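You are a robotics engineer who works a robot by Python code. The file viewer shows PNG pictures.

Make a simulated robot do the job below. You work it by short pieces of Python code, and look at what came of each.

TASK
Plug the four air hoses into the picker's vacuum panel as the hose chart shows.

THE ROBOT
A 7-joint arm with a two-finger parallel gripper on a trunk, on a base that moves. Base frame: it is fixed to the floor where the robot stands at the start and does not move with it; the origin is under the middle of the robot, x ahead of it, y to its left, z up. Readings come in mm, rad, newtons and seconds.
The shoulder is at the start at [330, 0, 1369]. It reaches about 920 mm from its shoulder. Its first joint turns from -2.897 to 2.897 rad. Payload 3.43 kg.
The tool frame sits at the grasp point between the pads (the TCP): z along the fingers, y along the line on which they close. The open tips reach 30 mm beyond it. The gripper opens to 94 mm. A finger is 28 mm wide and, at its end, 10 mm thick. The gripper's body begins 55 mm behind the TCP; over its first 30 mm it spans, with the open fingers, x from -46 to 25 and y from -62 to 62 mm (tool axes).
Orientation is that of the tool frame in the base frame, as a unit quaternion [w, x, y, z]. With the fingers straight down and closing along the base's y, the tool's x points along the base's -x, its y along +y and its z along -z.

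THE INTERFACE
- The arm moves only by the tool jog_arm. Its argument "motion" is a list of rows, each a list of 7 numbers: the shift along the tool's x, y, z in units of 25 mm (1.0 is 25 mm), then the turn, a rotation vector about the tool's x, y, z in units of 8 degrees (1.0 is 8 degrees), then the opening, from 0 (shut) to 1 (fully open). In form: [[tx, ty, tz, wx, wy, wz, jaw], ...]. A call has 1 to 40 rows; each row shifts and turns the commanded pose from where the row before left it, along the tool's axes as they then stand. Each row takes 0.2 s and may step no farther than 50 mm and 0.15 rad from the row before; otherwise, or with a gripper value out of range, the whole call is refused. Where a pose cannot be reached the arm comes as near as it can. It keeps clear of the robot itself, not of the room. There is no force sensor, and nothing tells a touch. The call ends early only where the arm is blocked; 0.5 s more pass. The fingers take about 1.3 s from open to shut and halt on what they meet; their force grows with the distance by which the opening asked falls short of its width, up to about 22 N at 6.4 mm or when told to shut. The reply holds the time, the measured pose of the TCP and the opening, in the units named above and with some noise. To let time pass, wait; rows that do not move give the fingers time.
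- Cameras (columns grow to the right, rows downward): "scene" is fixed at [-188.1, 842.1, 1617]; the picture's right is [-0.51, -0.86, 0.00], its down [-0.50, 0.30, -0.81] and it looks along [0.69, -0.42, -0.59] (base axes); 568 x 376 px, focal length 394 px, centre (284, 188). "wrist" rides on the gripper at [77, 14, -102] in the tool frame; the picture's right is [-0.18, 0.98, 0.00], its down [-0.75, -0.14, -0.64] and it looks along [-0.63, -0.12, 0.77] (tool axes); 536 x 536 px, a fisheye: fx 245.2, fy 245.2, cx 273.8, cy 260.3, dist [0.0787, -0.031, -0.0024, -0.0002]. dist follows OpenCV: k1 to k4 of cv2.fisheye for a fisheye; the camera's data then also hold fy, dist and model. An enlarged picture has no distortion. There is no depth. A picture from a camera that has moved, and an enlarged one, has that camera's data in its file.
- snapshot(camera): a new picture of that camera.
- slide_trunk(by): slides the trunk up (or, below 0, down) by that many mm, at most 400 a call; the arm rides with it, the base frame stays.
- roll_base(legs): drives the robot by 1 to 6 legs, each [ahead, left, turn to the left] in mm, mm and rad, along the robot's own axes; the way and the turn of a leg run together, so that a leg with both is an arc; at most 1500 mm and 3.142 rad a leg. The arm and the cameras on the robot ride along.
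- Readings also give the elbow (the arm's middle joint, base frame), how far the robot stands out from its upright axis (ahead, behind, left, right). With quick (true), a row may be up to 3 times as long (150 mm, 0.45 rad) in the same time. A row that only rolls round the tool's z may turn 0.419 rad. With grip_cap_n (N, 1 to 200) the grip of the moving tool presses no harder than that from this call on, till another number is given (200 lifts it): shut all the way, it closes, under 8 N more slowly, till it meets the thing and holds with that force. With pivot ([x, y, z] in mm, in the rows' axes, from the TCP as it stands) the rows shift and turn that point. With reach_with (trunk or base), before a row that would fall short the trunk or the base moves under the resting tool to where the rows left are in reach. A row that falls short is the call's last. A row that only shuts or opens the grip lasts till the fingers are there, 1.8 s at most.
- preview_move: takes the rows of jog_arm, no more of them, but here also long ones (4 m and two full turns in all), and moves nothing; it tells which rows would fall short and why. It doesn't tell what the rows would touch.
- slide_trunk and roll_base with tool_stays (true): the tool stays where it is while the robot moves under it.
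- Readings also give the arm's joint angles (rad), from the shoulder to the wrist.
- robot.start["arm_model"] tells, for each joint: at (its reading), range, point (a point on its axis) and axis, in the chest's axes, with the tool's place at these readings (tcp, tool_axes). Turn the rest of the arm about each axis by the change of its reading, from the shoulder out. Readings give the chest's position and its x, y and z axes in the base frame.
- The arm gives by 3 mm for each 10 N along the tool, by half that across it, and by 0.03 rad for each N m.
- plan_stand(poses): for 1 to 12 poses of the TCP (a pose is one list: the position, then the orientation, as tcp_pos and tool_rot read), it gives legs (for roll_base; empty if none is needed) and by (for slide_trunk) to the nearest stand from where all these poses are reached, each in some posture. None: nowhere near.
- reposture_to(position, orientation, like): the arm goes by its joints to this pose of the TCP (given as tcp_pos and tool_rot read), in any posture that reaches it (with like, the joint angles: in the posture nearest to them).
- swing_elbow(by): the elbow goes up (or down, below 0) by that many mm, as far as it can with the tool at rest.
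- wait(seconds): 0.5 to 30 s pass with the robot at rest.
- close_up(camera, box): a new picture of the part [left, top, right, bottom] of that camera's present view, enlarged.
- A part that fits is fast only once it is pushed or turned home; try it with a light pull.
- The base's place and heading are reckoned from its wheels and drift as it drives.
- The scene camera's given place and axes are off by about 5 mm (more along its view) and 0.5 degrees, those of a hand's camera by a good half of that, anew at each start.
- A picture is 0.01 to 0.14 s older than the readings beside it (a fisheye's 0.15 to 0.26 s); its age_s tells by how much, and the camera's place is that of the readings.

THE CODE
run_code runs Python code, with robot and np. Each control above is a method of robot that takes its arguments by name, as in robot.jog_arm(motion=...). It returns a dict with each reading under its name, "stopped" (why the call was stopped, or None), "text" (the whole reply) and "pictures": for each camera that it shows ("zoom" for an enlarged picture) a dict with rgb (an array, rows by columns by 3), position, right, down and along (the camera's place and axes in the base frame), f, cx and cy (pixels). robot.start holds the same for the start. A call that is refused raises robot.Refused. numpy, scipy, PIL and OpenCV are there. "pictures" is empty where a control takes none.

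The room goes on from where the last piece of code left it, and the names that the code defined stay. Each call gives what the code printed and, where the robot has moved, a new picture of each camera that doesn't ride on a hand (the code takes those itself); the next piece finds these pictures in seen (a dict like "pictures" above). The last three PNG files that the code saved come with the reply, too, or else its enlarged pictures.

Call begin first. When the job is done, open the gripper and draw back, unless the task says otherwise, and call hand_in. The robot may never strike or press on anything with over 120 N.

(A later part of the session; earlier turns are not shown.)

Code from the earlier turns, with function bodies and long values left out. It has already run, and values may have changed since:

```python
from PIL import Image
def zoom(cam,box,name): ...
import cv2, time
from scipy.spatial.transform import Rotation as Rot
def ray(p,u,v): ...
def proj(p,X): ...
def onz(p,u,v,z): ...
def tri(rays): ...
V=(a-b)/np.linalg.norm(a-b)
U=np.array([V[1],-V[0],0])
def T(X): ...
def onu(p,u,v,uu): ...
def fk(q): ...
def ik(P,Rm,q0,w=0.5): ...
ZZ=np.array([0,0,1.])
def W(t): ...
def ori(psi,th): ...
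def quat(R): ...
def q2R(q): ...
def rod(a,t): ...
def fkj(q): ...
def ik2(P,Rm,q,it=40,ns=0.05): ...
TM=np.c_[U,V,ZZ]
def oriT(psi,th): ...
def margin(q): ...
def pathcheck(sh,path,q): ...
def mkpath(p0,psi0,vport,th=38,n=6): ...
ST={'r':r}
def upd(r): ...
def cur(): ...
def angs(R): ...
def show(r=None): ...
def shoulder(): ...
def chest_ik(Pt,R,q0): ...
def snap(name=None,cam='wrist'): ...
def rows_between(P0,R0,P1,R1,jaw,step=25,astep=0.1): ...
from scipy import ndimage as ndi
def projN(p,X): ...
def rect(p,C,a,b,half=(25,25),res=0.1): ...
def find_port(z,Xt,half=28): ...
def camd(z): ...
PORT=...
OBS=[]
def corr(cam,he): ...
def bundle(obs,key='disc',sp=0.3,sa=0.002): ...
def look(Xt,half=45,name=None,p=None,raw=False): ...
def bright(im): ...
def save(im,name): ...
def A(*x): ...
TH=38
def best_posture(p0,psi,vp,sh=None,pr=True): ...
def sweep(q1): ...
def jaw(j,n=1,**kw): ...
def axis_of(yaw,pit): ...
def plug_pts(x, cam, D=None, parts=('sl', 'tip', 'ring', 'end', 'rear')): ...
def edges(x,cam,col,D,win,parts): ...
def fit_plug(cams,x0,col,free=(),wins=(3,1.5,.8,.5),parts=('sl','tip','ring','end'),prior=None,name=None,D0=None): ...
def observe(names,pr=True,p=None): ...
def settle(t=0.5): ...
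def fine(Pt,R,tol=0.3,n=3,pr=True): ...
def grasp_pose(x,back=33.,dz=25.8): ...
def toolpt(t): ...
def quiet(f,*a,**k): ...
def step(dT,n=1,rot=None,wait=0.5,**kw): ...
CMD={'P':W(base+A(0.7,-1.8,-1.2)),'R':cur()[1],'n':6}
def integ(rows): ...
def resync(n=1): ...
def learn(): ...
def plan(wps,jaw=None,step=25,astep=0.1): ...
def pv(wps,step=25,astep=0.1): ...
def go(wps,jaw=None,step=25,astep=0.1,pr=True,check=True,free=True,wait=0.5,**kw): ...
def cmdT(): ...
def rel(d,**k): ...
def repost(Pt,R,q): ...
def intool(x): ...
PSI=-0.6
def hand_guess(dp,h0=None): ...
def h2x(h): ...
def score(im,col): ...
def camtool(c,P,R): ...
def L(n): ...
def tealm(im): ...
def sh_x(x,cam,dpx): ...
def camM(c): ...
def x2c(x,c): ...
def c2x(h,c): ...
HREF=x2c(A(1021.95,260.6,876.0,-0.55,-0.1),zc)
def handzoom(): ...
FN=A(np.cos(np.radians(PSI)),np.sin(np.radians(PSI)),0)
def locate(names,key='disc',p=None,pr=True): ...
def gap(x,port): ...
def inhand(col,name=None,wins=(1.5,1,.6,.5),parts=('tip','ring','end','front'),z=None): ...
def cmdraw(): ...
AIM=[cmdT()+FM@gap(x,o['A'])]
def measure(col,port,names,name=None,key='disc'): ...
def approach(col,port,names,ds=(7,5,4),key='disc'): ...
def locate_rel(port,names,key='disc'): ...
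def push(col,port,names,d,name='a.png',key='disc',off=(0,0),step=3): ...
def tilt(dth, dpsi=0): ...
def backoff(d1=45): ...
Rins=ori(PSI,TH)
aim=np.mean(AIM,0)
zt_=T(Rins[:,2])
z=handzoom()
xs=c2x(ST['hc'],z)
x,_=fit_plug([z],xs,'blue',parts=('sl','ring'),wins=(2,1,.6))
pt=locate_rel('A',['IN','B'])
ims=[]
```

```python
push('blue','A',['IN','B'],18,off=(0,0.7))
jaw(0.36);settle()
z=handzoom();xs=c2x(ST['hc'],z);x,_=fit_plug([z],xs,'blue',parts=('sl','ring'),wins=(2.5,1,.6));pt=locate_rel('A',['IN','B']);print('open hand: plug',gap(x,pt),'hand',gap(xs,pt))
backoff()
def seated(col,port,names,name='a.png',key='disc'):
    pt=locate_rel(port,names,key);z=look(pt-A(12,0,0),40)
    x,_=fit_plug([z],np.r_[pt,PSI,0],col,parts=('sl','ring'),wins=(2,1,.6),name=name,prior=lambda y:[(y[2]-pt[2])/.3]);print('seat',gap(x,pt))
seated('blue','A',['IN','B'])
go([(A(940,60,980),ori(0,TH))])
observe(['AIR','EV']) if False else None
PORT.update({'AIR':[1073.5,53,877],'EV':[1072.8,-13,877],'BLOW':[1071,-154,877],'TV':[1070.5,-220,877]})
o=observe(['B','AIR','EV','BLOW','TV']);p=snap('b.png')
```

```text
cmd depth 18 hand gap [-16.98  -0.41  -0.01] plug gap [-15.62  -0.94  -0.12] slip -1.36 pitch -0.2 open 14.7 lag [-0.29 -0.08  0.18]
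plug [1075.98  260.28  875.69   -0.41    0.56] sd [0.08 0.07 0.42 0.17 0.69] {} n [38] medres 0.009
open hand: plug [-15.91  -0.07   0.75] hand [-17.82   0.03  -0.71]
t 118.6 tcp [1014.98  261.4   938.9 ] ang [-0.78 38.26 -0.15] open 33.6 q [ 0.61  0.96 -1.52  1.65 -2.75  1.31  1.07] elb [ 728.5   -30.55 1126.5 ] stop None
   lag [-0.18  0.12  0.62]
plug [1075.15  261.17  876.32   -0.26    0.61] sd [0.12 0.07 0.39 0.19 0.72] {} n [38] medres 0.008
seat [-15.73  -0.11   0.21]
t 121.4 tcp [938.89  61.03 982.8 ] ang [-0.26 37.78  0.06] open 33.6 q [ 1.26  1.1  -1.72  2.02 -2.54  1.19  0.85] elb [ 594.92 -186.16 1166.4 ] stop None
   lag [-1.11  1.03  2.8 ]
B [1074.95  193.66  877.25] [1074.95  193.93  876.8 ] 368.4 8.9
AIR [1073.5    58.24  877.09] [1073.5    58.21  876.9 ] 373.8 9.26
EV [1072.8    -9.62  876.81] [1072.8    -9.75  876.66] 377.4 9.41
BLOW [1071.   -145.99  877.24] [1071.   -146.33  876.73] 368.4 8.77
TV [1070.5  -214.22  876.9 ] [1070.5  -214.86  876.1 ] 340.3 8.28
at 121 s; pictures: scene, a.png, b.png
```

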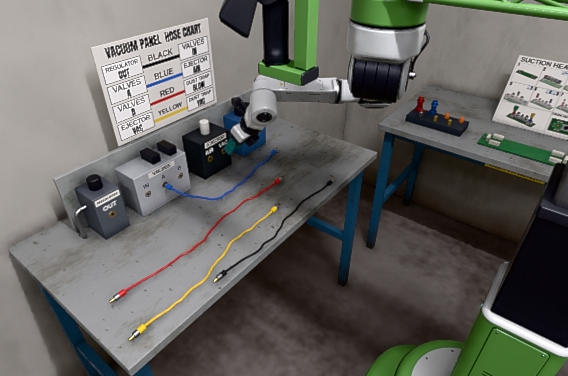

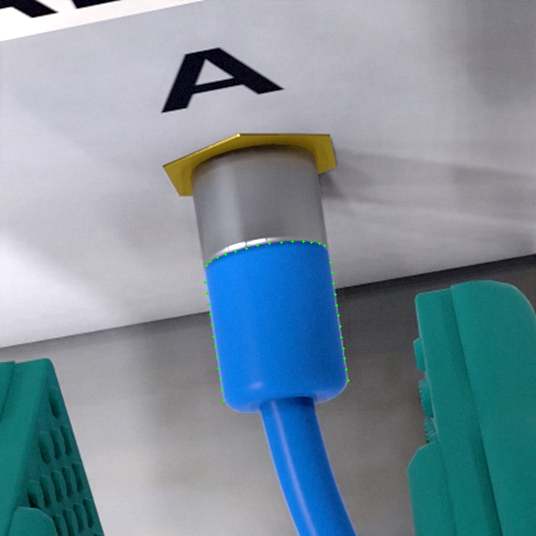

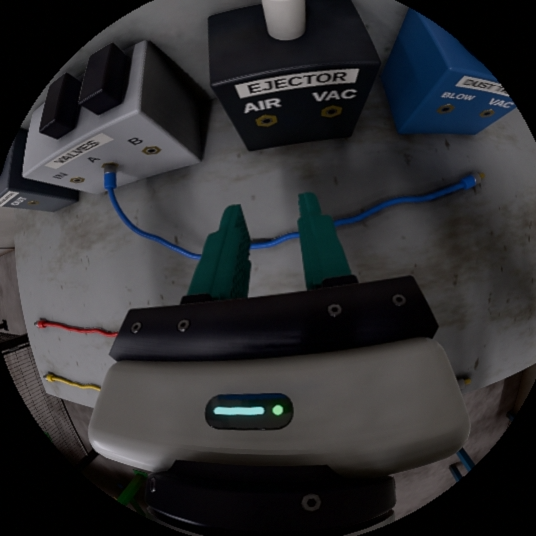

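```python
PORT.update({'AIR':[1073.5,58.2,877],'EV':[1072.8,-9.7,877],'BLOW':[1071,-146,877],'TV':[1070.5,-214,877]})
for Pt,psi,th,ns in [(A(980,100,930),0,38,['B','AIR','EV']),(A(950,20,930),0,50,['B','AIR','EV','BLOW']),(A(990,-20,940),0,38,['AIR','EV','BLOW']),(A(950,-90,935),0,48,['AIR','EV','BLOW','TV']),(A(985,-180,935),0,38,['EV','BLOW','TV']),(A(930,-170,930),0,50,['EV','BLOW','TV'])]:
    try: go([(Pt,ori(psi,th))],pr=False)
    except Exception as e: print(e);continue
    observe(ns)
show()
HE3,PP3=bundle([o for o in OBS if o['n']!='OUT' and o['view']>1 and not(o['view']<11 and o['n']=='AIR')],key='disc',sp=0.5)
```

```text
B [1074.95  194.71  878.35] [1074.95  194.97  877.86] 365.3 8.86
AIR [1073.5    59.52  877.71] [1073.5    59.37  877.5 ] 375.3 9.31
EV [1072.8    -8.25  877.44] [1072.8    -8.41  877.22] 378.0 9.39
B [1074.95  195.76  877.31] [1074.95  196.05  876.94] 370.2 8.95
AIR [1073.5    59.23  877.19] [1073.5    59.22  877.03] 377.2 9.38
EV [1072.8   -9.1  877.2] [1072.8    -9.17  877.07] 378.8 9.38
BLOW [1071.   -146.66  877.51] [1071.   -146.91  877.14] 373.3 8.89
AIR [1073.5    59.37  877.98] [1073.5    59.48  877.73] 370.6 9.11
EV [1072.8    -8.35  877.66] [1072.8    -8.35  877.41] 374.2 9.23
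BLOW [1071.   -144.82  878.06] [1071.   -145.2   877.37] 369.3 8.86
AIR [1073.5    58.8   878.84] [1073.5    58.9   878.68] 367.6 9.18
EV [1072.8    -8.67  878.58] [1072.8    -8.57  878.41] 370.7 9.23
BLOW [1071.   -145.08  878.53] [1071.   -145.15  878.19] 366.0 8.83
TV [1070.5  -213.07  878.1 ] [1070.5  -213.25  877.73] 369.7 8.86
EV [1072.8    -7.67  878.1 ] [1072.8    -7.41  877.81] 374.2 9.01
BLOW [1071.   -144.8   877.93] [1071.   -144.69  877.4 ] 362.8 8.74
TV [1070.5  -212.85  876.9 ] [1070.5  -212.91  876.31] 371.6 8.85
EV [1072.8   -10.42  877.96] [1072.8   -10.31  877.82] 365.3 9.16
BLOW [1071.   -146.6   877.91] [1071.   -146.57  877.63] 361.6 8.82
TV [1070.5  -214.24  877.55] [1070.5  -214.27  877.26] 364.2 8.84
t 131.6 tcp [ 931.01 -170.73  930.9 ] ang [ 0.16 49.99  0.07] open 33.6 q [ 1.57  1.3  -2.    1.59 -2.26  0.32  0.46] elb [ 492.85 -239.89 1222.5 ] stop None
he [ 0.67  2.33 -2.34] [-0.12 -0.11 -0.16] sd [0.52 0.48 0.87] [0.14 0.08 0.07] cost 40.76258581547884
A [1075.63  260.53  876.89] [0.33 0.39 0.89]
AIR [1073.37   59.18  877.2 ] [0.35 0.44 0.95]
B [1075.01  195.43  876.7 ] [0.33 0.41 0.92]
BLOW [1070.7  -145.39  877.61] [0.49 0.45 1.  ]
EV [1072.46   -8.73  877.46] [0.37 0.43 0.95]
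IN [1076.3  325.5  877. ] [0.38 0.39 0.88]
PL [999.21 321.08 809.61] [0.35 0.33 0.98]
TV [1069.81 -213.12  877.8 ] [0.6  0.52 1.09]
raw res [0.42 0.44 0.54 1.25 1.01 0.76 0.79 0.76 0.91 0.95 0.91 0.96 0.31 0.42 0.49 0.37 0.4  0.36 1.44 1.36 1.39 0.71 0.61 0.35 0.35 0.94 1.31 0.63 0.45
 0.26 0.53 0.42 0.32 0.59 0.91 1.39 0.97 0.8  0.3  0.14 0.17 0.3  0.56 0.56 0.26 0.37 0.96 0.44 0.43 0.42 0.71 0.65 0.53 0.46 0.94 0.66 0.49 1.37
 1.13 0.95]
[[ 0.58  0.35 -0.45 -0.01 -0.03  0.02]
 [ 1.15 -0.15 -0.47 -0.04 -0.01 -0.06]
 [-0.38 -0.17 -0.4  -0.    0.08 -0.05]
 [-0.76  0.05 -0.24 -0.01  0.08 -0.02]
 [-0.47 -0.49  0.27 -0.02 -0.    0.  ]
 [-0.31 -0.32  0.11  0.03  0.03  0.01]
 [ 0.58 -0.25  0.65  0.04 -0.12 -0.1 ]
 [-0.2   0.23  0.32  0.05 -0.04  0.05]
 [-0.07 -0.5   0.96  0.01 -0.01  0.05]
 [-0.49  0.9  -0.84 -0.03  0.06  0.09]
 [ 0.21 -0.36 -0.2  -0.06 -0.07  0.02]
 [-0.31  0.13 -0.57  0.02  0.03 -0.02]
 [ 0.14  0.29  0.12  0.07  0.04 -0.08]
 [ 0.59 -0.1   0.76 -0.01 -0.03  0.01]
 [-0.68  0.66  0.82  0.07 -0.04 -0.01]
 [-0.27 -0.25  0.37 -0.08 -0.05 -0.02]
 [ 0.81  0.54 -0.73  0.04  0.05 -0.  ]
 [ 0.09 -0.32 -0.05 -0.04 -0.01 -0.03]
 [-0.08 -0.46 -0.34 -0.02  0.05  0.05]
 [ 0.49 -0.27 -0.43 -0.1  -0.02  0.01]
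 [-0.63  0.5   0.35  0.07  0.    0.11]]
at 132 s; pictures: scene, 499_zoom.png, 500_zoom.png, 501_zoom.png
```

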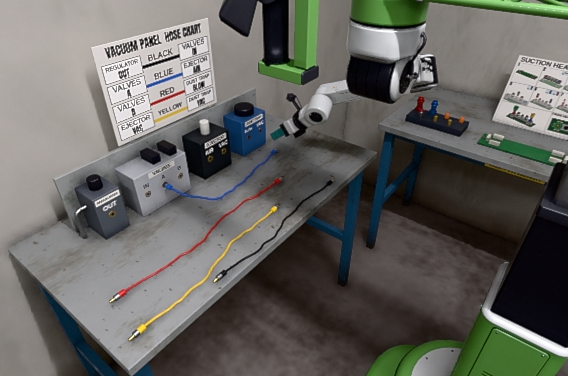

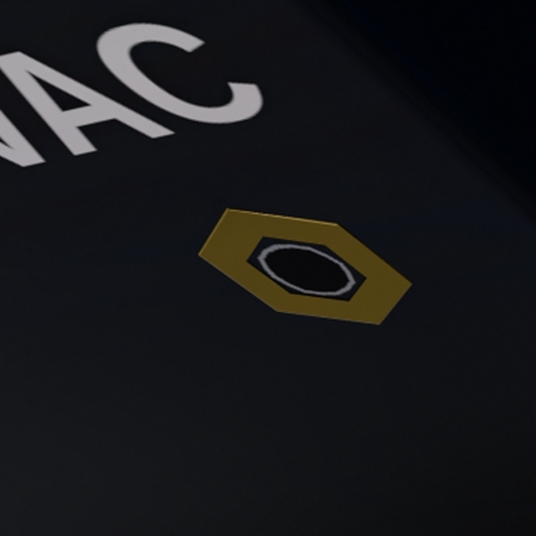

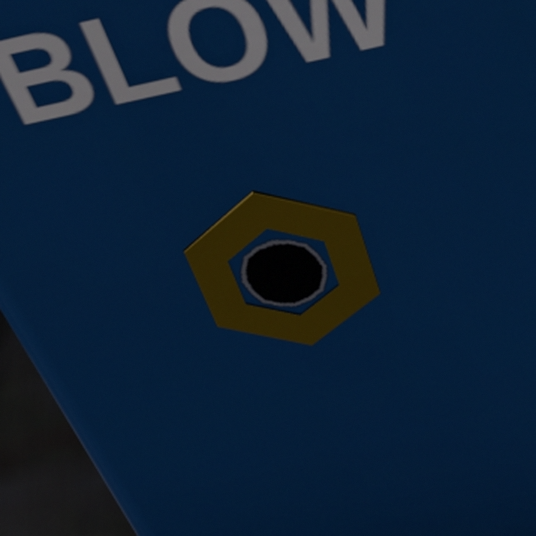

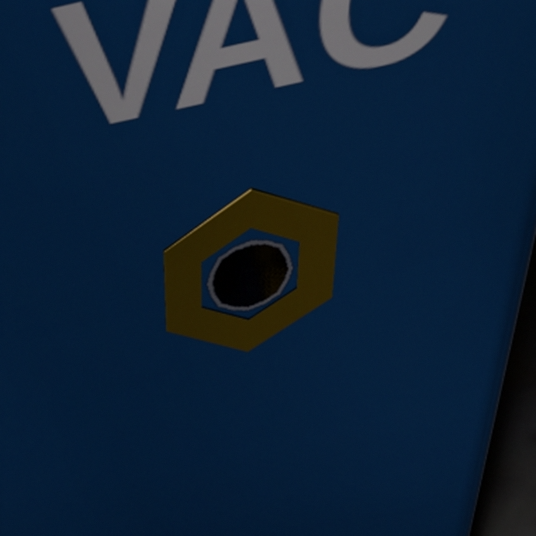

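```python
PSI=-0.68
FN=A(np.cos(np.radians(PSI)),np.sin(np.radians(PSI)),0);FV=A(-FN[1],FN[0],0);FM=np.c_[FN,FV,ZZ]
for n,v in dict(OUT=447,IN=325.5,A=260.5,B=195.5,AIR=59.2,EV=-8.8,BLOW=-145.3,TV=-213.3).items():
    PORT[n]=list(A(1075.63,260.5,877.1)+(v-260.5)*FV)
ZP=809.3
def find_plug(col,guess,name='a.png',half=60,zp=None):
    zp=zp or ZP
    p=snap();dist=np.linalg.norm(W(guess)-p['position']);z=look(guess,max(30,245*half/dist),None,p)
    im,X=rect(z,W(A(guess[0],guess[1],zp)),-V,-U,(half,half),0.25);f=cv2.GaussianBlur(im,(0,0),1).astype(float);R_,G,B=f[...,0],f[...,1],f[...,2]
    m={'blue':(B>1.3*G+4)&(B>1.8*R_),'red':(R_>2*G+8)&(R_>2*B),'yellow':(G>2.0*B+8)&(R_>G),'black':f.sum(2)<0.45*np.median(f.sum(2))}[col]
    m=ndi.binary_fill_holes(ndi.binary_closing(m,iterations=3));dt=ndi.distance_transform_edt(m)*.25
    core=dt>5.8;lab,n=ndi.label(core);assert n,'no sleeve'
    cs=[X[lab==k+1].mean(0) for k in range(n)];k=int(np.argmin([np.linalg.norm(T(c)[:2]-guess[:2]) for c in cs]));c=cs[k]
    lm,_=ndi.label(m);mm=lm==lm[lab==k+1][0];d=X-c;r=np.linalg.norm(d,axis=2)
    if col=='black': mm=mm&(dt<4.5)
    hose=d[mm&(r>15)&(r<21)].mean(0);a=-T(hose);a/=np.linalg.norm(a)
    x0=np.r_[T(c)+21*a,np.degrees(np.arctan2(a[1],a[0])),0];print('guess',x0)
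    z=look(x0[:3]-8*a,max(22,245*34/dist),None,p)
    x,_=fit_plug([z],x0,col,wins=(4,3,2,1,.6),name=name,prior=lambda y:[(y[2]-zp)/2,y[4]/3]);return x,z
go([(A(950,-160,960),ori(0,TH))])
x,z=find_plug('blue',A(1005,-200,ZP));snap('b.png')
b=best_posture(grasp_pose(x)[0],x[3],59)
```

```text
t 133.1 tcp [ 950.49 -159.46  960.3 ] ang [ 0.14 38.05  0.01] open 33.6 q [ 1.39  1.49 -2.06  1.57 -1.96  0.45  0.45] elb [ 555.13 -240.9  1295.7 ] stop None
   lag [0.49 0.54 0.3 ]
Traceback (most recent call last):
  File "code44", line 22, in <module>
    x,z=find_plug('blue',A(1005,-200,ZP));snap('b.png')
        ~~~~~~~~~^^^^^^^^^^^^^^^^^^^^^^^^
  File "code44", line 13, in find_plug
    core=dt>5.8;lab,n=ndi.label(core);assert n,'no sleeve'
                                             ^
AssertionError: no sleeve
at 133 s; pictures: scene, 507_zoom.png
```

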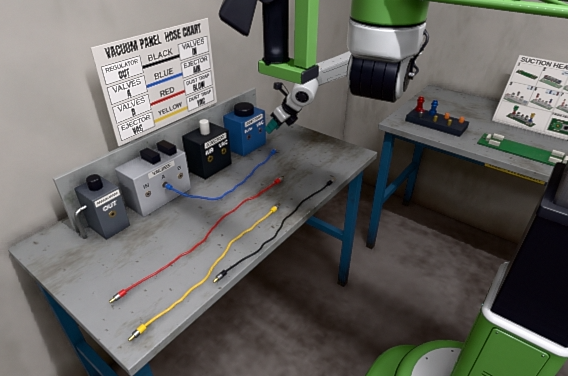

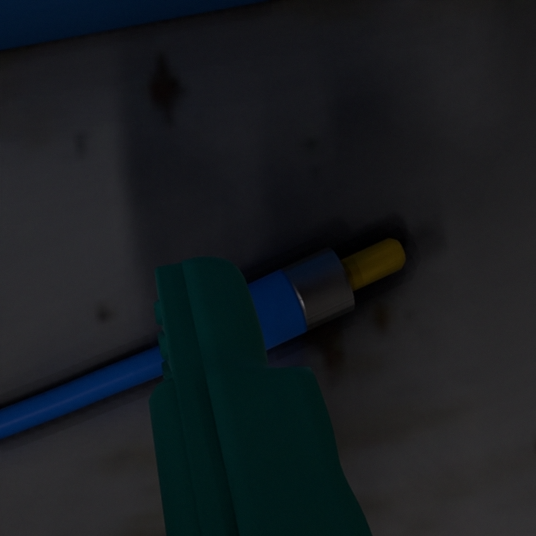

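```python
go([(A(900,-160,950),ori(0,TH))])
x,z=find_plug('blue',A(1003,-200,ZP));snap('b.png')
b=best_posture(grasp_pose(x)[0],x[3],59)
```

```text
t 134.5 tcp [ 899.7  -160.68  950.3 ] ang [ 0.14 38.05  0.01] open 33.6 q [ 1.52  1.48 -2.07  1.7  -2.09  0.46  0.5 ] elb [ 508.02 -251.24 1286.7 ] stop None
   lag [-0.3  -0.68  0.3 ]
guess [ 999.29 -221.59  809.3   -81.85    0.  ]
plug [1003.56 -222.59  809.48  -74.23    0.42] sd [0.17 0.09 0.42 0.09 0.24] {} n [69] medres 0.021
  0.48 Rf step 0.21 el 1052 [ 1.09  0.91 -1.92  1.72  0.28 -0.99 -2.1 ] [ 1.01  0.73 -1.39  1.34  0.06 -1.53 -1.55]
  0.21 Rn step 0.21 el 1178 [ 0.97  1.18 -1.85  1.53 -2.51  0.83  0.96] [ 0.93  1.37 -2.    1.17 -2.31  1.21  1.88]
at 135 s; pictures: scene, a.png, b.png
```

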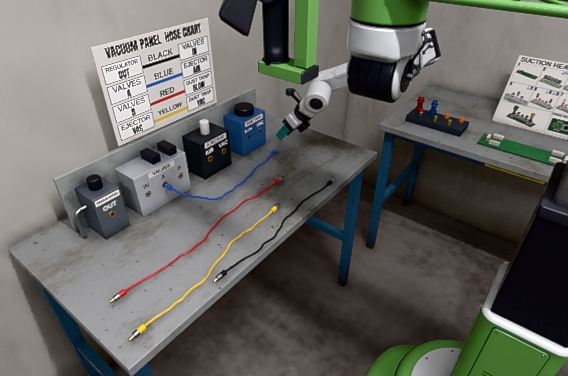

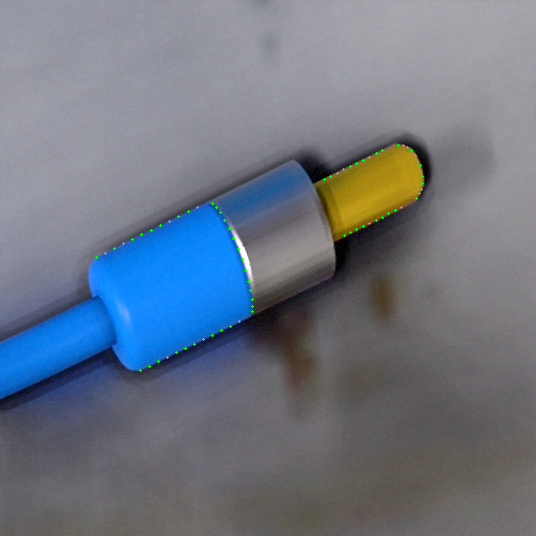

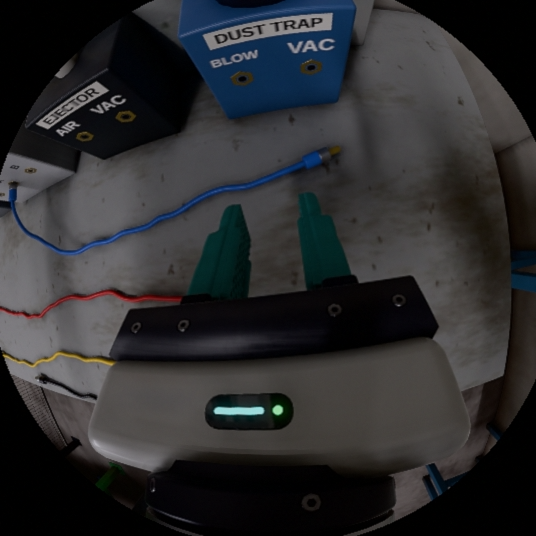

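```python
BOXES=[((1070,-260,800),(1220,-110,952)),((1072,-45,800),(1220,95,952)),((1075,160,800),(1220,362,952)),((1077,405,800),(1220,490,955)),((1090,-260,950),(1220,490,1000)),((1185,-330,800),(1300,560,1350)),((670,-460,700),(1270,690,801))]
def clearance(q,sh=None,op=35):
    sh=shoulder() if sh is None else sh
    p,R,pts,J=fkj(np.array(q));a6=J[3:,5]/200;fe=pts[5]-64.6*a6;S=[]
    for a,b,r_,n in[(pts[1],pts[3],70,'upper'),(pts[3],fe,58,'fore'),(fe,pts[5]+10*a6,56,'wrist'),(pts[5],p-115*R[:,2],50,'flange')]:
        for s in np.linspace(0,1,8):S.append((a+(b-a)*s,r_,n))
    for x_ in(-46,-10,25):
        for y_ in(-62,0,62):
            for z_ in(-55,-85,-110):S.append((p+R@A(x_,y_,z_),0,'body'))
    S.append((p+R@A(90,16,-118),33,'cam'))
    out={}
    for c,r_,n in S:
        c=c+sh
        for lo,hi in BOXES:
            d=np.linalg.norm(np.maximum(0,np.maximum(A(*lo)-c,c-A(*hi))))-r_;out[n]=min(out.get(n,1e9),round(d))
    return out
def qnow(): return np.array(ST['r']['joint angles'])
def sim(wps,q=None,sh=None,start=None):
    q=qnow() if q is None else np.array(q);sh=shoulder() if sh is None else sh
    P,R=start or (cmdT(),TM.T@CMD['R'])
    for Pt,R1 in wps:
        R1=TM.T@R1;w=Rot.from_matrix(R.T@R1).as_rotvec();n=int(max(2,np.linalg.norm(w)/.1,np.linalg.norm(Pt-P)/25));mn={}
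        for s in np.linspace(0,1,n+1)[1:]:
            q,e,_=ik2(P+(Pt-P)*s-sh,R@Rot.from_rotvec(w*s).as_matrix(),q,it=6)
            for k,v in clearance(q,sh).items():mn[k]=min(mn.get(k,1e9),v)
        P,R=Pt,R1;print('   ',Pt,'e %.1f'%e,q,mn)
    return q
xb=x.copy();G,RG=grasp_pose(xb,32.5,25.5)
wps=[(G+A(-25,0,70),RG),(G,RG),(G+A(-10,0,60),RG),(A(940,-60,900),ori(-35,TH)),(A(985,59,902),ori(PSI,TH)),(A(1040,59,902),ori(PSI,TH))]
sim(wps);print(pv(wps))
```

```text
[ 969.72 -191.31  904.98] e 0.0 [ 1.14  1.04 -1.56  1.35 -2.76  1.47  1.6 ] {'upper': 288, 'fore': 117, 'wrist': 112, 'flange': 77, 'body': 46, 'cam': 113}
    [ 994.72 -191.31  834.98] e 0.0 [ 0.98  0.97 -1.51  1.04 -2.81  1.28  1.6 ] {'upper': 264, 'fore': 62, 'wrist': 64, 'flange': 45, 'body': 19, 'cam': 63}
    [ 984.72 -191.31  894.98] e 0.0 [ 1.08  1.04 -1.53  1.26 -2.76  1.43  1.59] {'upper': 274, 'fore': 78, 'wrist': 79, 'flange': 50, 'body': 24, 'cam': 81}
    [940. -60. 900.] e 0.0 [ 1.28  1.07 -1.83  1.79 -2.76  1.26  1.36] {'upper': 284, 'fore': 114, 'wrist': 114, 'flange': 75, 'body': 41, 'cam': 103}
    [985.  59. 902.] e 0.0 [ 1.08  1.16 -1.88  1.72 -2.6   0.92  1.02] {'upper': 298, 'fore': 154, 'wrist': 156, 'flange': 113, 'body': 102, 'cam': 85}
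    [1040.   59.  902.] e 0.0 [ 0.95  1.18 -1.82  1.51 -2.5   0.84  0.94] {'upper': 318, 'fore': 108, 'wrist': 110, 'flange': 61, 'body': 47, 'cam': 39}
every row is in reach
at 135 s; pictures: scene
```

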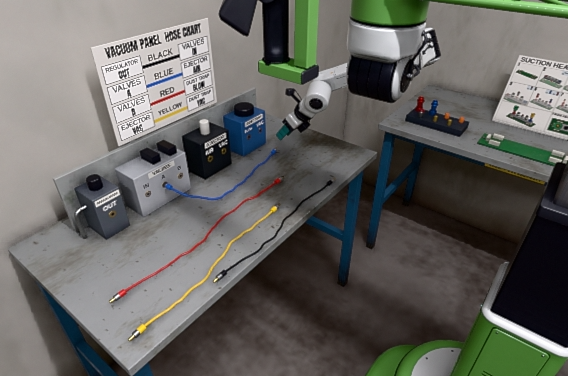

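```python
def refit(col,x,name='a.png',wins=(5,3,2,1,.6),zp=None):
    z=look(x[:3]-8*T(axis_of(*x[3:])),52)
    pr=(lambda y:[(y[2]-(zp or ZP))/1.0,y[4]/3]) if zp!=0 else None
    x,_=fit_plug([z],x,col,wins=wins,name=name,prior=pr);return x,z
def target_for(x,z,usepitch=False):
    xr=c2x(HREF,z);ct=CMD['R'].T@(W(xr[:3])-CMD['P'])
    Rn=ori(x[3],TH+(x[4] if usepitch else 0));d=x[:3]-xr[:3];a=T(axis_of(x[3],0))
    print('   plug minus grip place: along %.1f left %.1f up %.1f, yaw %.1f'%(d@a,d@np.cross(ZZ,a),d[2],x[3]-xr[3]))
    return T(W(x[:3])-Rn@ct),Rn
go([(G+A(-25,0,70),RG)],jaw=0.4)
go([(G+A(0,0,26),RG)],step=12);print(clearance(qnow()))
x,z=refit('blue',xb);Pg,Rg=target_for(x,z)
go([(Pg,Rg)],step=8)
x,z=refit('blue',x);target_for(x,z);print(clearance(qnow()))
```

```text
t 138.2 tcp [ 968.7 -191.2  905.5] ang [-74.57  38.05   0.02] open 37.7 q [ 1.09  1.2  -1.74  1.32 -2.58  1.4   1.75] elb [ 643.41 -174.01 1195.7 ] stop None
   lag [-1.02  0.11  0.52]
t 140.1 tcp [ 994.35 -191.45  861.3 ] ang [-74.05  38.     0.09] open 37.7 q [ 0.97  1.16 -1.76  1.09 -2.57  1.26  1.74] elb [ 678.67 -141.59 1185.2 ] stop None
   lag [-0.38 -0.13  0.32]
{'upper': 315, 'fore': 65, 'wrist': 67, 'flange': 45, 'body': 20, 'cam': 76}
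plug [1003.22 -222.34  808.95  -74.14    0.26] sd [0.04 0.06 0.28 0.05 0.28] {} n [69] medres 0.018
   plug minus grip place: along -2.6 left -1.8 up -26.9, yaw -0.1
t 141.8 tcp [ 991.27 -190.54  835.6 ] ang [-74.05  38.     0.09] open 37.7 q [ 0.94  1.14 -1.8   1.02 -2.56  1.2   1.76] elb [ 685.49 -132.36 1176.3 ] stop None
   lag [-0.91 -1.23  1.52]
plug [1002.08 -221.71  809.3   -74.24   -0.07] sd [0.04 0.06 0.24 0.05 0.24] {} n [69] medres 0.011
   plug minus grip place: along -1.1 left 0.1 up 0.2, yaw -0.1
{'upper': 304, 'fore': 55, 'wrist': 57, 'flange': 47, 'body': 22, 'cam': 66}
at 142 s; pictures: scene, a.png
```

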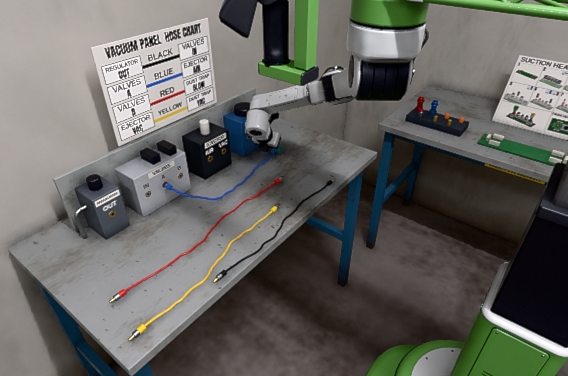

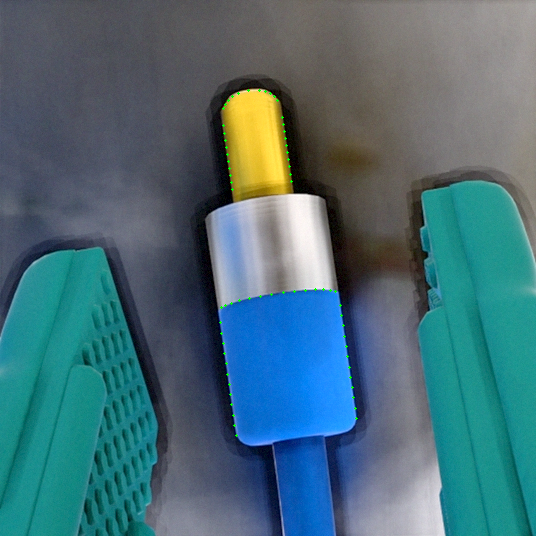

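```python
def grip(col,x,z):
    # store plug pose in the camera frame: height and depth from the open view, side place from the closed reference
    xr=c2x(HREF,z);l=np.cross(ZZ,T(axis_of(xr[3],0)));xx=x.copy();xx[:3]-=l*((x[:3]-xr[:3])@l);xx[3]=xr[3]
    ST['hc']=x2c(xx,z)
    jaw(0.22);jaw(0.0);settle();show()
    x2,z2=inhand(col,'a.png');ST['hc']=x2c(x2,z2)
rel(-1.3*T(axis_of(x[3],0)))
x,z=refit('blue',x);target_for(x,z)
grip('blue',x,z)
go([(cmdT()+A(-10,0,50),CMD['R'])],step=12)
inhand('blue','b.png');
```

```text
t 142.7 tcp [ 991.75 -188.25  833.6 ] ang [-74.05  38.     0.09] open 37.7 q [ 0.94  1.14 -1.8   1.02 -2.57  1.2   1.77] elb [ 682.91 -131.01 1175.1 ] stop None
   lag [ 0.05 -0.02 -0.7 ]
plug [1001.29 -220.96  809.32  -74.09    0.03] sd [0.04 0.06 0.24 0.05 0.24] {} n [69] medres 0.017
   plug minus grip place: along 1.2 left -0.3 up 0.4, yaw -0.1
t 144.8 tcp [ 991.88 -188.2   834.8 ] ang [-74.03  37.86   0.04] open 14.4 q [ 0.94  1.14 -1.8   1.02 -2.56  1.2   1.76] elb [ 683.02 -136.12 1175.6 ] stop None
plug [1001.74 -220.94  809.33  -74.09   -0.21] sd [0.04 0.03 0.1  0.2  0.16] {} n [49] medres 0.024
   vs stored [-0.18  0.07 -0.06 -0.13 -0.21]
t 146.8 tcp [ 982.97 -187.32  885.2 ] ang [-74.03  37.86   0.04] open 0.0 q [ 1.02  1.22 -1.81  1.21 -2.52  1.31  1.78] elb [ 669.14 -164.06 1204.3 ] stop None
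   lag [1.26 0.91 1.  ]
plug [ 993.21 -222.48  859.39  -74.18   -0.25] sd [10.78  4.19  5.9  27.84 14.71] {} n [0] medres 0.0
   vs stored [0. 0. 0. 0. 0.]
at 147 s; pictures: scene, a.png, b.png
```

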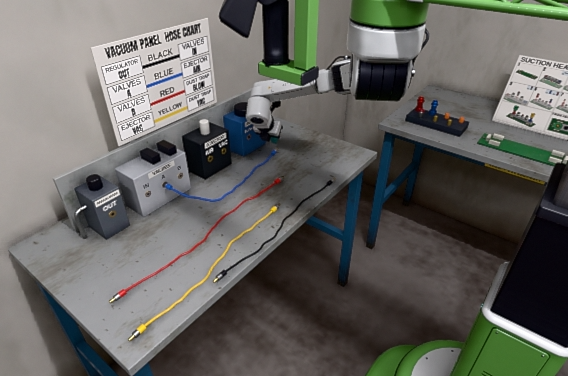

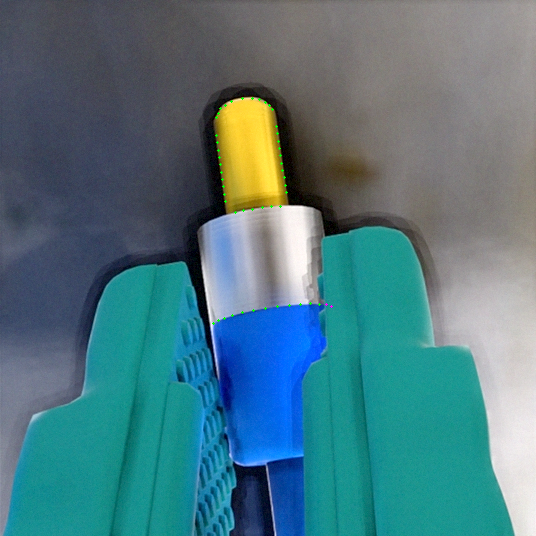

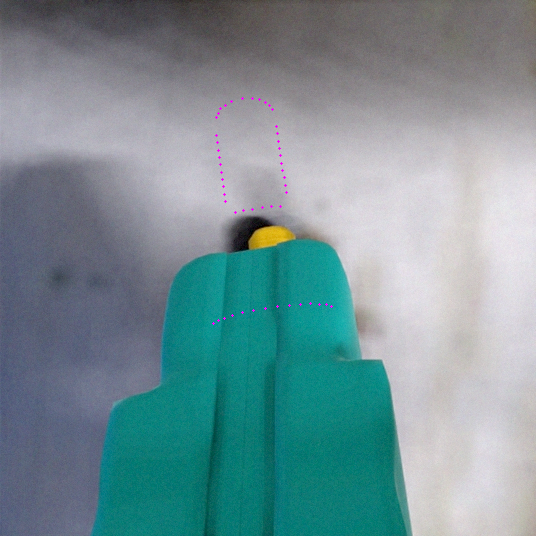

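```python
xprev=x.copy()
jaw(0.4);settle()
x,z=refit('blue',xprev,'a.png');print(x-xprev)
snap('b.png');zoom('scene',[150,130,300,230],'c.png');
```

```text
plug [ 995.62 -217.48  808.97  -76.17    0.3 ] sd [0.04 0.06 0.3  0.05 0.28] {} n [69] medres 0.002
[-5.67  3.48 -0.35 -2.08  0.27]
at 148 s; pictures: scene, a.png, b.png, c.png
```

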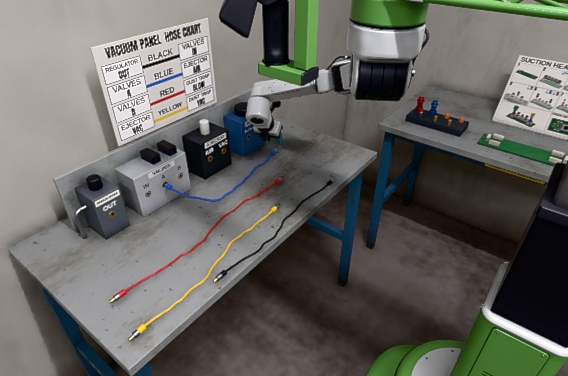

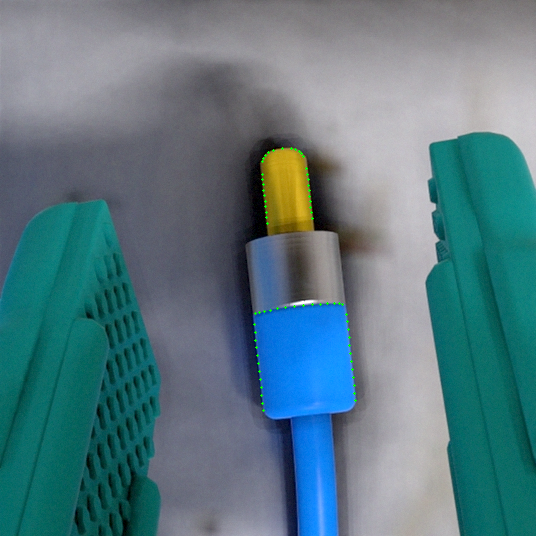

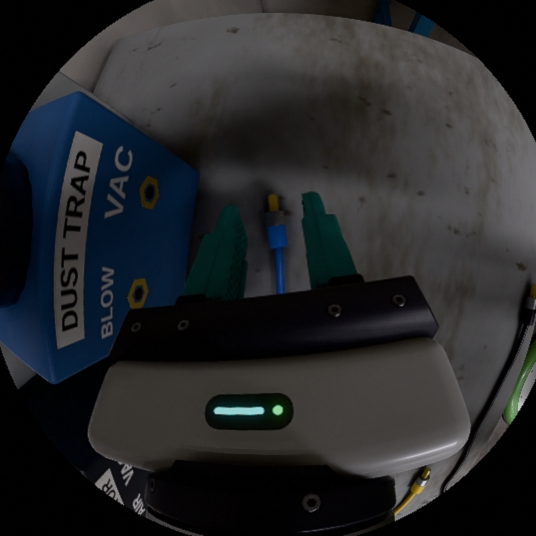

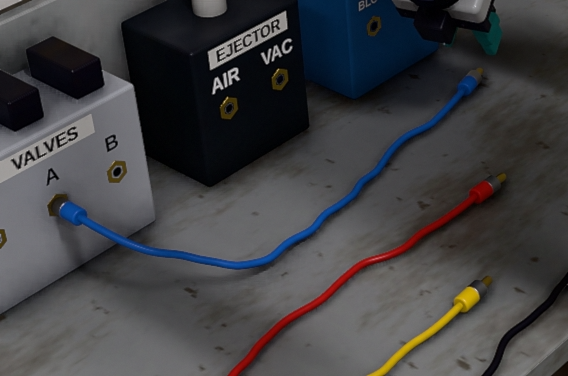

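```python
HREF0=HREF
xr=c2x(HREF0,z);xr[:3]+=-2.0*T(axis_of(xr[3],0))+A(0,0,1.5);HREF=x2c(xr,z)
def descend(col,x,z,tries=3,zp=None,usepitch=False):
    Pg,Rg=target_for(x,z,usepitch)
    go([(Pg+A(0,0,12),Rg)],step=12,pr=False)
    x,z=refit(col,x,zp=zp);Pg,Rg=target_for(x,z,usepitch);est=[Pg]
    for i in range(tries):
        go([(np.mean(est,0),Rg)],step=6,pr=False,free=False)
        x,z=refit(col,x,zp=zp);Pg,_=target_for(x,z,usepitch);est.append(Pg)
        d=x[:3]-c2x(HREF,z)[:3];a=T(axis_of(x[3],0))
        if abs(d@a)<0.7 and abs(d@np.cross(ZZ,a))<1.2 and -0.5<d[2]<1.2:break
    show();print(clearance(qnow()));return x,z
x,z=descend('blue',x,z)
```

```text
plug minus grip place: along -1.3 left 3.2 up -51.2, yaw -2.1
plug [ 995.87 -217.43  808.81  -76.12    0.05] sd [0.04 0.06 0.25 0.05 0.25] {} n [69] medres 0.018
   plug minus grip place: along 1.8 left -0.2 up -10.5, yaw -0.2
plug [ 994.71 -217.34  809.33  -76.23   -0.03] sd [0.04 0.06 0.24 0.05 0.25] {} n [69] medres 0.014
   plug minus grip place: along -0.5 left 0.3 up -0.4, yaw -0.3
t 151.2 tcp [ 986.51 -187.34  834.5 ] ang [-76.01  37.91   0.28] open 38.2 q [ 0.94  1.13 -1.8   1.03 -2.57  1.23  1.79] elb [ 681.18 -132.9  1176.1 ] stop None
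{'upper': 303, 'fore': 55, 'wrist': 57, 'flange': 50, 'body': 26, 'cam': 71}
at 151 s; pictures: scene, a.png
```

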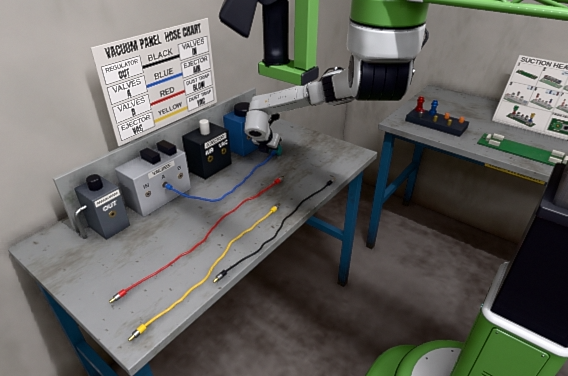

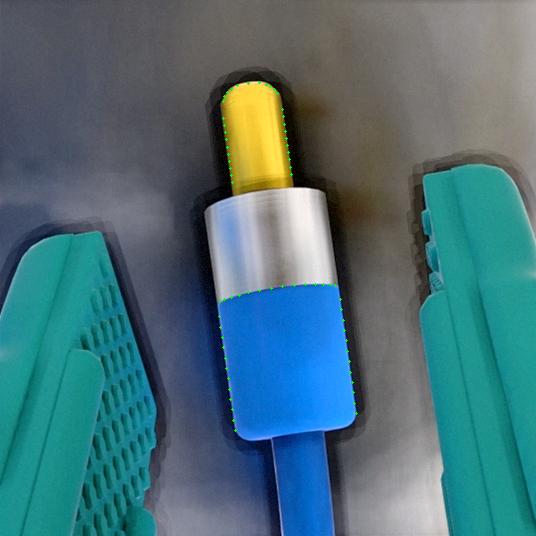

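```python
for i in range(3):
    rel(A(0,0,-1),pr=False,free=False);x,z=quiet(refit,'blue',x);target_for(x,z)
print(cmdT())
```

```text
plug minus grip place: along -1.0 left 0.9 up 0.5, yaw -0.3
   plug minus grip place: along -1.3 left 0.6 up 1.2, yaw -0.3
   plug minus grip place: along -1.2 left 0.3 up 1.4, yaw -0.3
[ 986.28 -187.33  831.51]
at 154 s; pictures: scene, a.png
```

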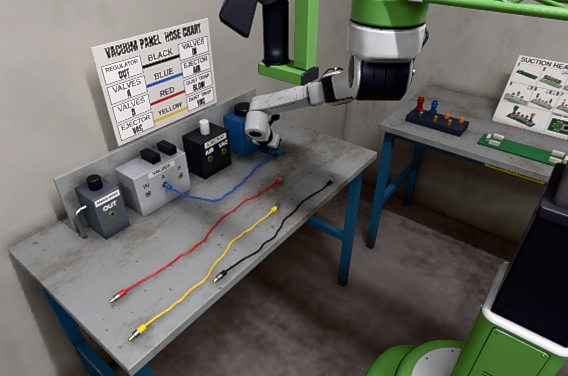

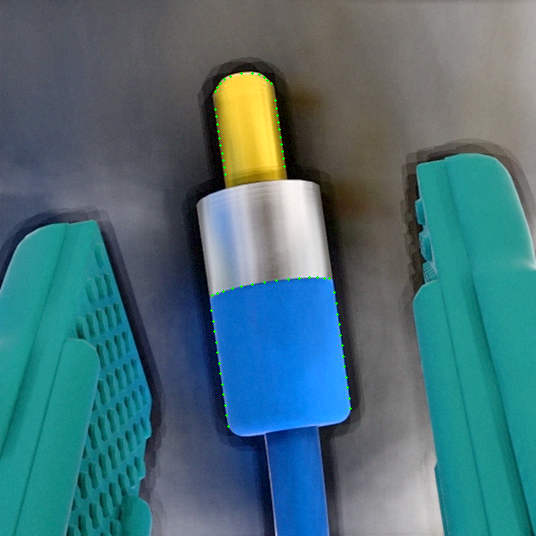

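```python
xr=c2x(HREF,z);xr[2]+=0.9;HREF=x2c(xr,z)
rel(A(0,0,1.2)-0.6*T(axis_of(x[3],0)),pr=False,free=False);x,z=quiet(refit,'blue',x);target_for(x,z)
grip('blue',x,z)
def held(col,name='a.png'):
    if ST['r']['opening']<12.5: raise Exception('lost: opening %s'%ST['r']['opening'])
    x,z=quiet(inhand,col,name);print('   held: open',ST['r']['opening'],'moved in hand',x-c2x(ST['hc'],z));return x,z
for d in (A(-3,6,10),A(-6,14,15),A(-10,25,30)):
    rel(d,step=6,pr=False);held('blue')
```

```text
plug minus grip place: along -0.8 left 0.5 up 0.5, yaw -0.2
t 157.0 tcp [ 986.05 -185.54  831.8 ] ang [-75.93  38.15   0.04] open 14.9 q [ 0.94  1.13 -1.8   1.03 -2.57  1.23  1.8 ] elb [ 683.56 -135.04 1172.3 ] stop None
plug [ 993.88 -216.72  809.29  -76.34   -0.18] sd [0.04 0.03 0.1  0.21 0.16] {} n [48] medres 0.03
   vs stored [-0.17 -0.34 -0.06 -0.41 -0.23]
   held: open 14.9 moved in hand [-0.    0.01  0.01  0.04 -0.03]
   held: open 14.9 moved in hand [ 0.01 -0.02 -0.07 -0.01 -0.21]
   held: open 14.9 moved in hand [ 0.02 -0.04 -0.11 -0.11 -0.28]
at 162 s; pictures: scene, a.png
```

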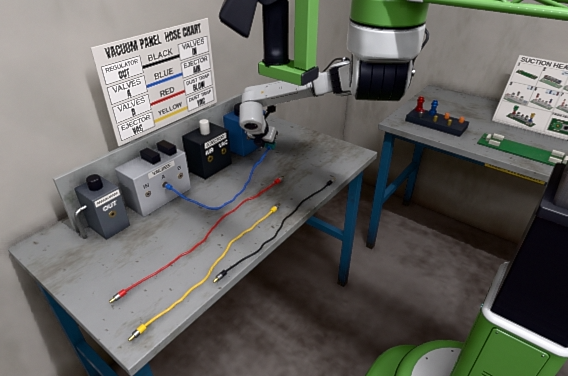

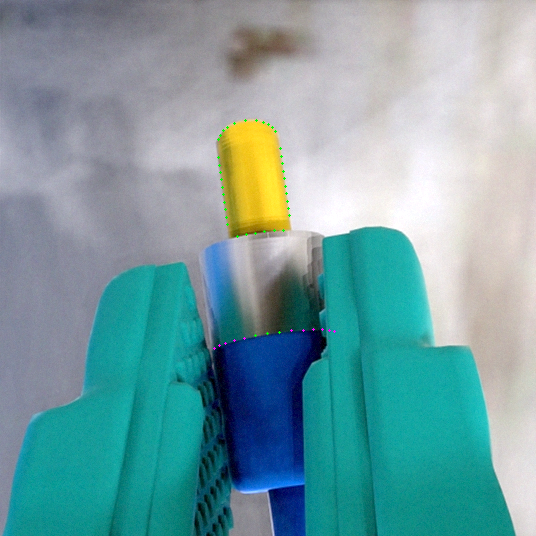

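```python
go([(A(975,-60,898),ori(-40,TH))],step=12,astep=0.07,pr=False);held('blue')
go([(A(1000,59,900),ori(PSI,TH))],step=12,astep=0.07);x,z=held('blue')
o=locate(['B','AIR','EV']);g=gap(x,o['AIR']);print(g)
snap('b.png');
```

```text
held: open 14.9 moved in hand [ 0.01 -0.04 -0.13 -0.14 -0.37]
t 168.2 tcp [999.81  58.52 901.3 ] ang [-0.99 38.27 -0.22] open 14.9 q [ 0.92  1.38 -2.06  1.66 -2.56  0.79  1.32] elb [ 702.63 -156.56 1254.2 ] stop None
   lag [-0.19 -0.48  1.3 ]
   held: open 14.9 moved in hand [ 0.03 -0.16 -0.05 -0.41 -0.12]
  shift [ 0.85 -0.95 -0.72] res [('B', 0.1, 361), ('AIR', 0.07, 368), ('EV', 0.04, 370)]
[25.53  2.75 -0.42]
at 168 s; pictures: scene, a.png, b.png
```

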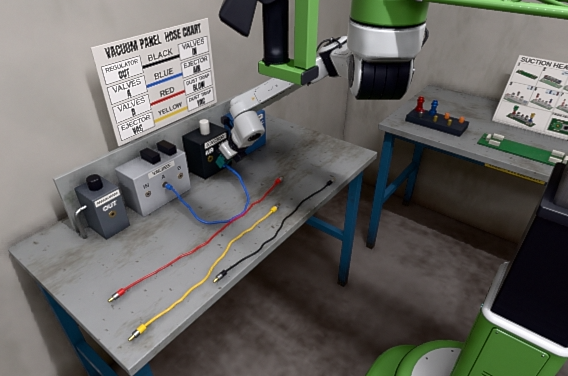

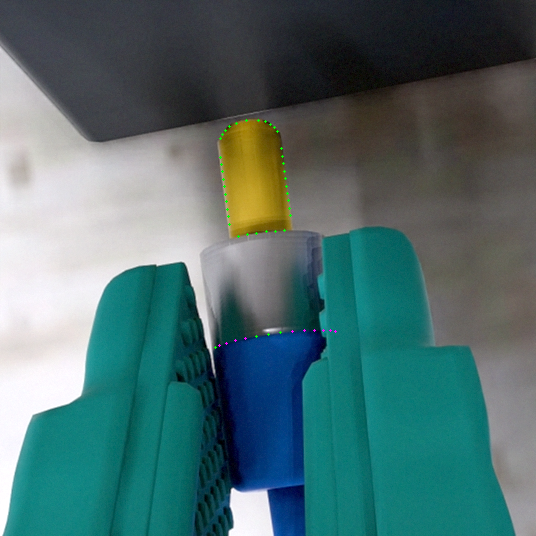

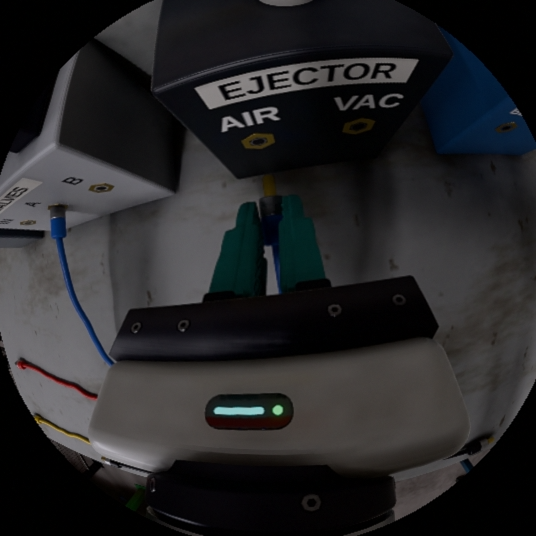

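```python
ST['hc']=x2c(x,z)
AIM=[cmdT()+FM@g]
approach('blue','AIR',['B','AIR','EV'],(10,8,6,5));AIM.pop(0)
ims=[]
for d in (3,8):
    push('blue','AIR',['B','EV'],d,off=(0,0.3));ims.append(np.array(Image.open('a.png')))
Image.fromarray(np.hstack(ims)).save('a.png')
```

```text
gap [10.68 -0.25  0.56] plug yaw,pitch [-1.64  0.23] moved in hand [0.01 0.01 0.12 0.14 0.31] read lag [-0.71  0.6  -0.06]
  gap [ 8.35 -0.1   0.79] plug yaw,pitch [-1.56  0.28] moved in hand [0.01 0.   0.15 0.2  0.37] read lag [-0.7  -0.08  0.36]
  gap [ 6.02 -0.05 -0.01] plug yaw,pitch [-1.65  0.4 ] moved in hand [0.   0.01 0.21 0.15 0.49] read lag [-0.1  -1.32 -0.9 ]
  gap [ 5.07 -0.62 -0.54] plug yaw,pitch [-1.62  0.41] moved in hand [0.01 0.03 0.19 0.1  0.49] read lag [0.62 0.06 0.7 ]
aim [1026.     61.07  900.19] [0.25 0.27 0.4 ]
cmd depth 3 hand gap [-3.15 -0.3   0.49] plug gap [-3.15 -0.46 -0.01] slip -0.01 pitch 0.5 open 14.9 lag [ 0.27  0.15 -1.7 ]
cmd depth 8 hand gap [-7.   -0.26  0.72] plug gap [-7.   -0.38  0.23] slip -0.0 pitch 0.3 open 14.9 lag [-1.76 -0.98 -0.4 ]
at 176 s; pictures: scene, a.png
```

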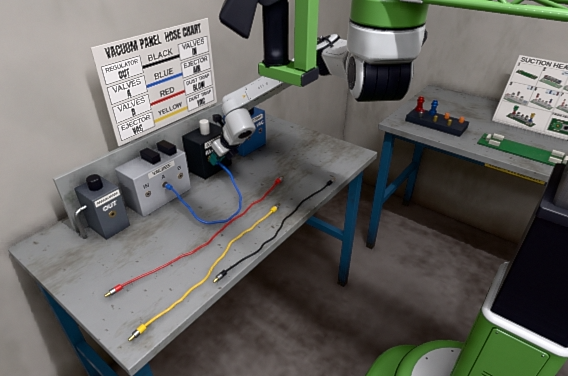

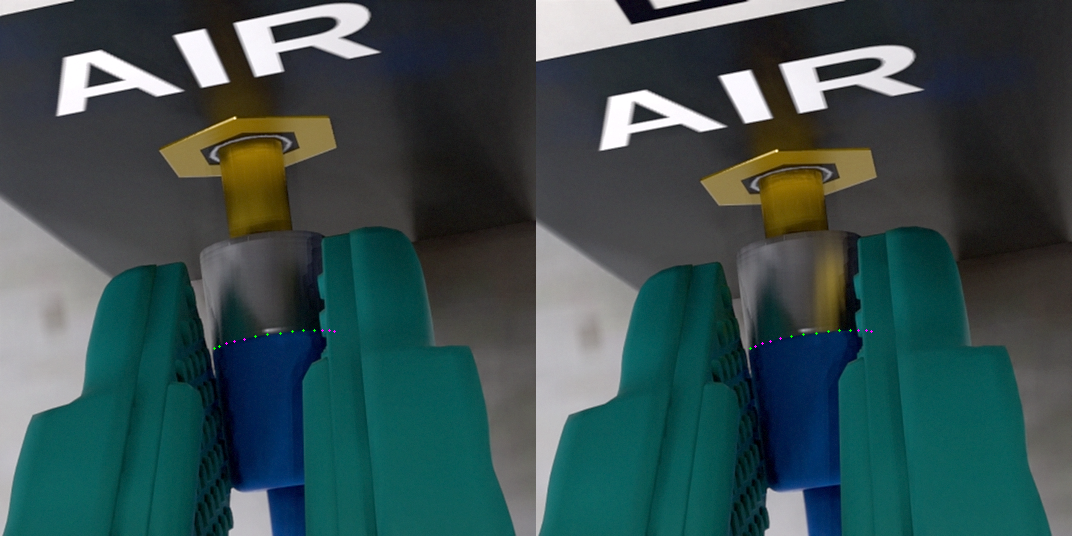

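```python
tilt(1.0,0.8)
ims=[]
for d in (14,19,21.5,23):
    push('blue','AIR',['B','EV'],d,off=(-0.2,0.5));ims.append(np.array(Image.open('a.png'))[100:400,100:420])
Image.fromarray(np.hstack(ims)).save('a.png')
```

```text
cmd depth 14 hand gap [-10.7   -0.34   0.9 ] plug gap [-10.71  -1.07   0.28] slip 0.01 pitch 1.3 open 14.9 lag [-2.42  0.38 -1.02]
cmd depth 19 hand gap [-15.73  -0.09   0.52] plug gap [-15.68  -0.15   0.46] slip -0.05 pitch 0.3 open 14.9 lag [-3.37  0.33 -0.72]
cmd depth 21.5 hand gap [-15.73  -0.1    0.63] plug gap [-15.69  -0.18   0.48] slip -0.04 pitch 0.3 open 14.9 lag [-5.78 -0.22 -1.92]
cmd depth 23 hand gap [-15.76  -0.12   0.58] plug gap [-15.83  -0.1   -0.39] slip 0.07 pitch 1.4 open 14.9 lag [-7.18 -0.23 -1.82]
at 181 s; pictures: scene, a.png
```

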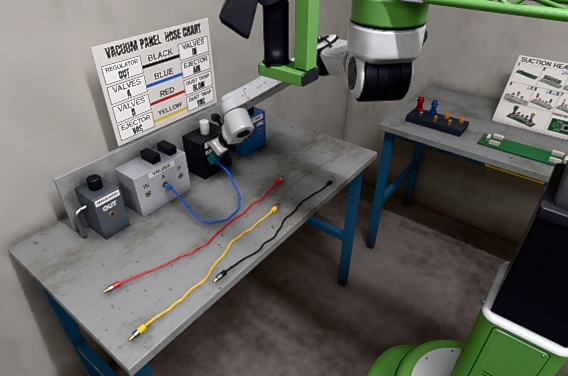

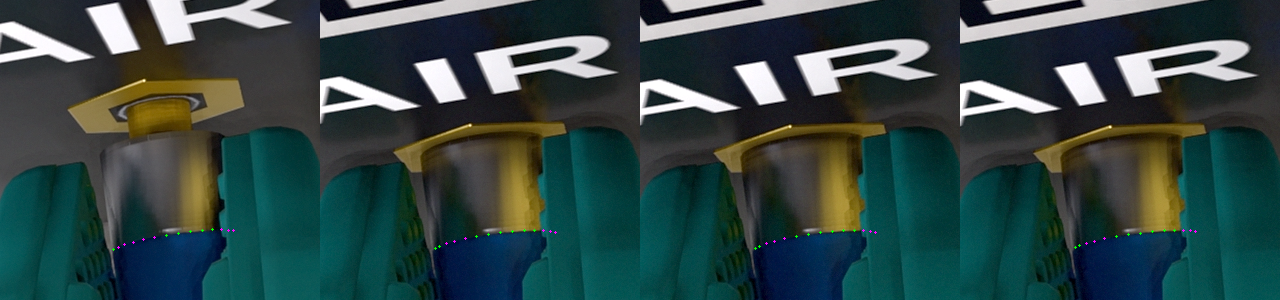

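```python
for d in (13.2,21,16.2):
    push('blue','AIR',['B','EV'],d,off=(-0.2,0.5))
jaw(0.36);settle();backoff()
seated('blue','AIR',['B','EV'])
go([(A(900,100,1020),ori(0,TH))])
snap('b.png');zoom('scene',[90,130,350,350],'c.png');
```

```text
cmd depth 13.2 hand gap [-15.82  -0.12   0.24] plug gap [-15.77  -0.21   0.32] slip -0.05 pitch 0.7 open 14.9 lag [ 2.13 -0.48 -2.22]
cmd depth 21 hand gap [-15.81  -0.09   0.27] plug gap [-15.81  -0.13   0.06] slip -0.0 pitch 0.6 open 14.9 lag [-5.37 -0.18 -1.82]
cmd depth 16.2 hand gap [-15.79  -0.09   0.19] plug gap [-15.7   -0.19   0.67] slip -0.1 pitch -0.1 open 14.9 lag [-0.7  -0.3  -2.02]
t 187.7 tcp [1012.29   60.63  934.9 ] ang [-0.22 39.29 -0.13] open 33.7 q [ 0.91  1.45 -2.03  1.69 -2.5   0.79  1.3 ] elb [ 710.3  -151.12 1278.9 ] stop None
   lag [-1.23  0.54 -0.27]
plug [1072.9    59.42  875.12   -0.9     0.85] sd [0.13 0.07 0.39 0.18 0.76] {} n [38] medres 0.015
seat [-15.8   -0.17   0.15]
t 189.8 tcp [ 899.21   99.96 1019.4 ] ang [-0.26 38.14  0.13] open 33.7 q [ 1.03  1.53 -1.95  2.19 -2.52  1.13  1.46] elb [ 674.86 -184.77 1320.5 ] stop None
   lag [-0.79 -0.04 -0.6 ]
at 190 s; pictures: scene, a.png, b.png, c.png
```

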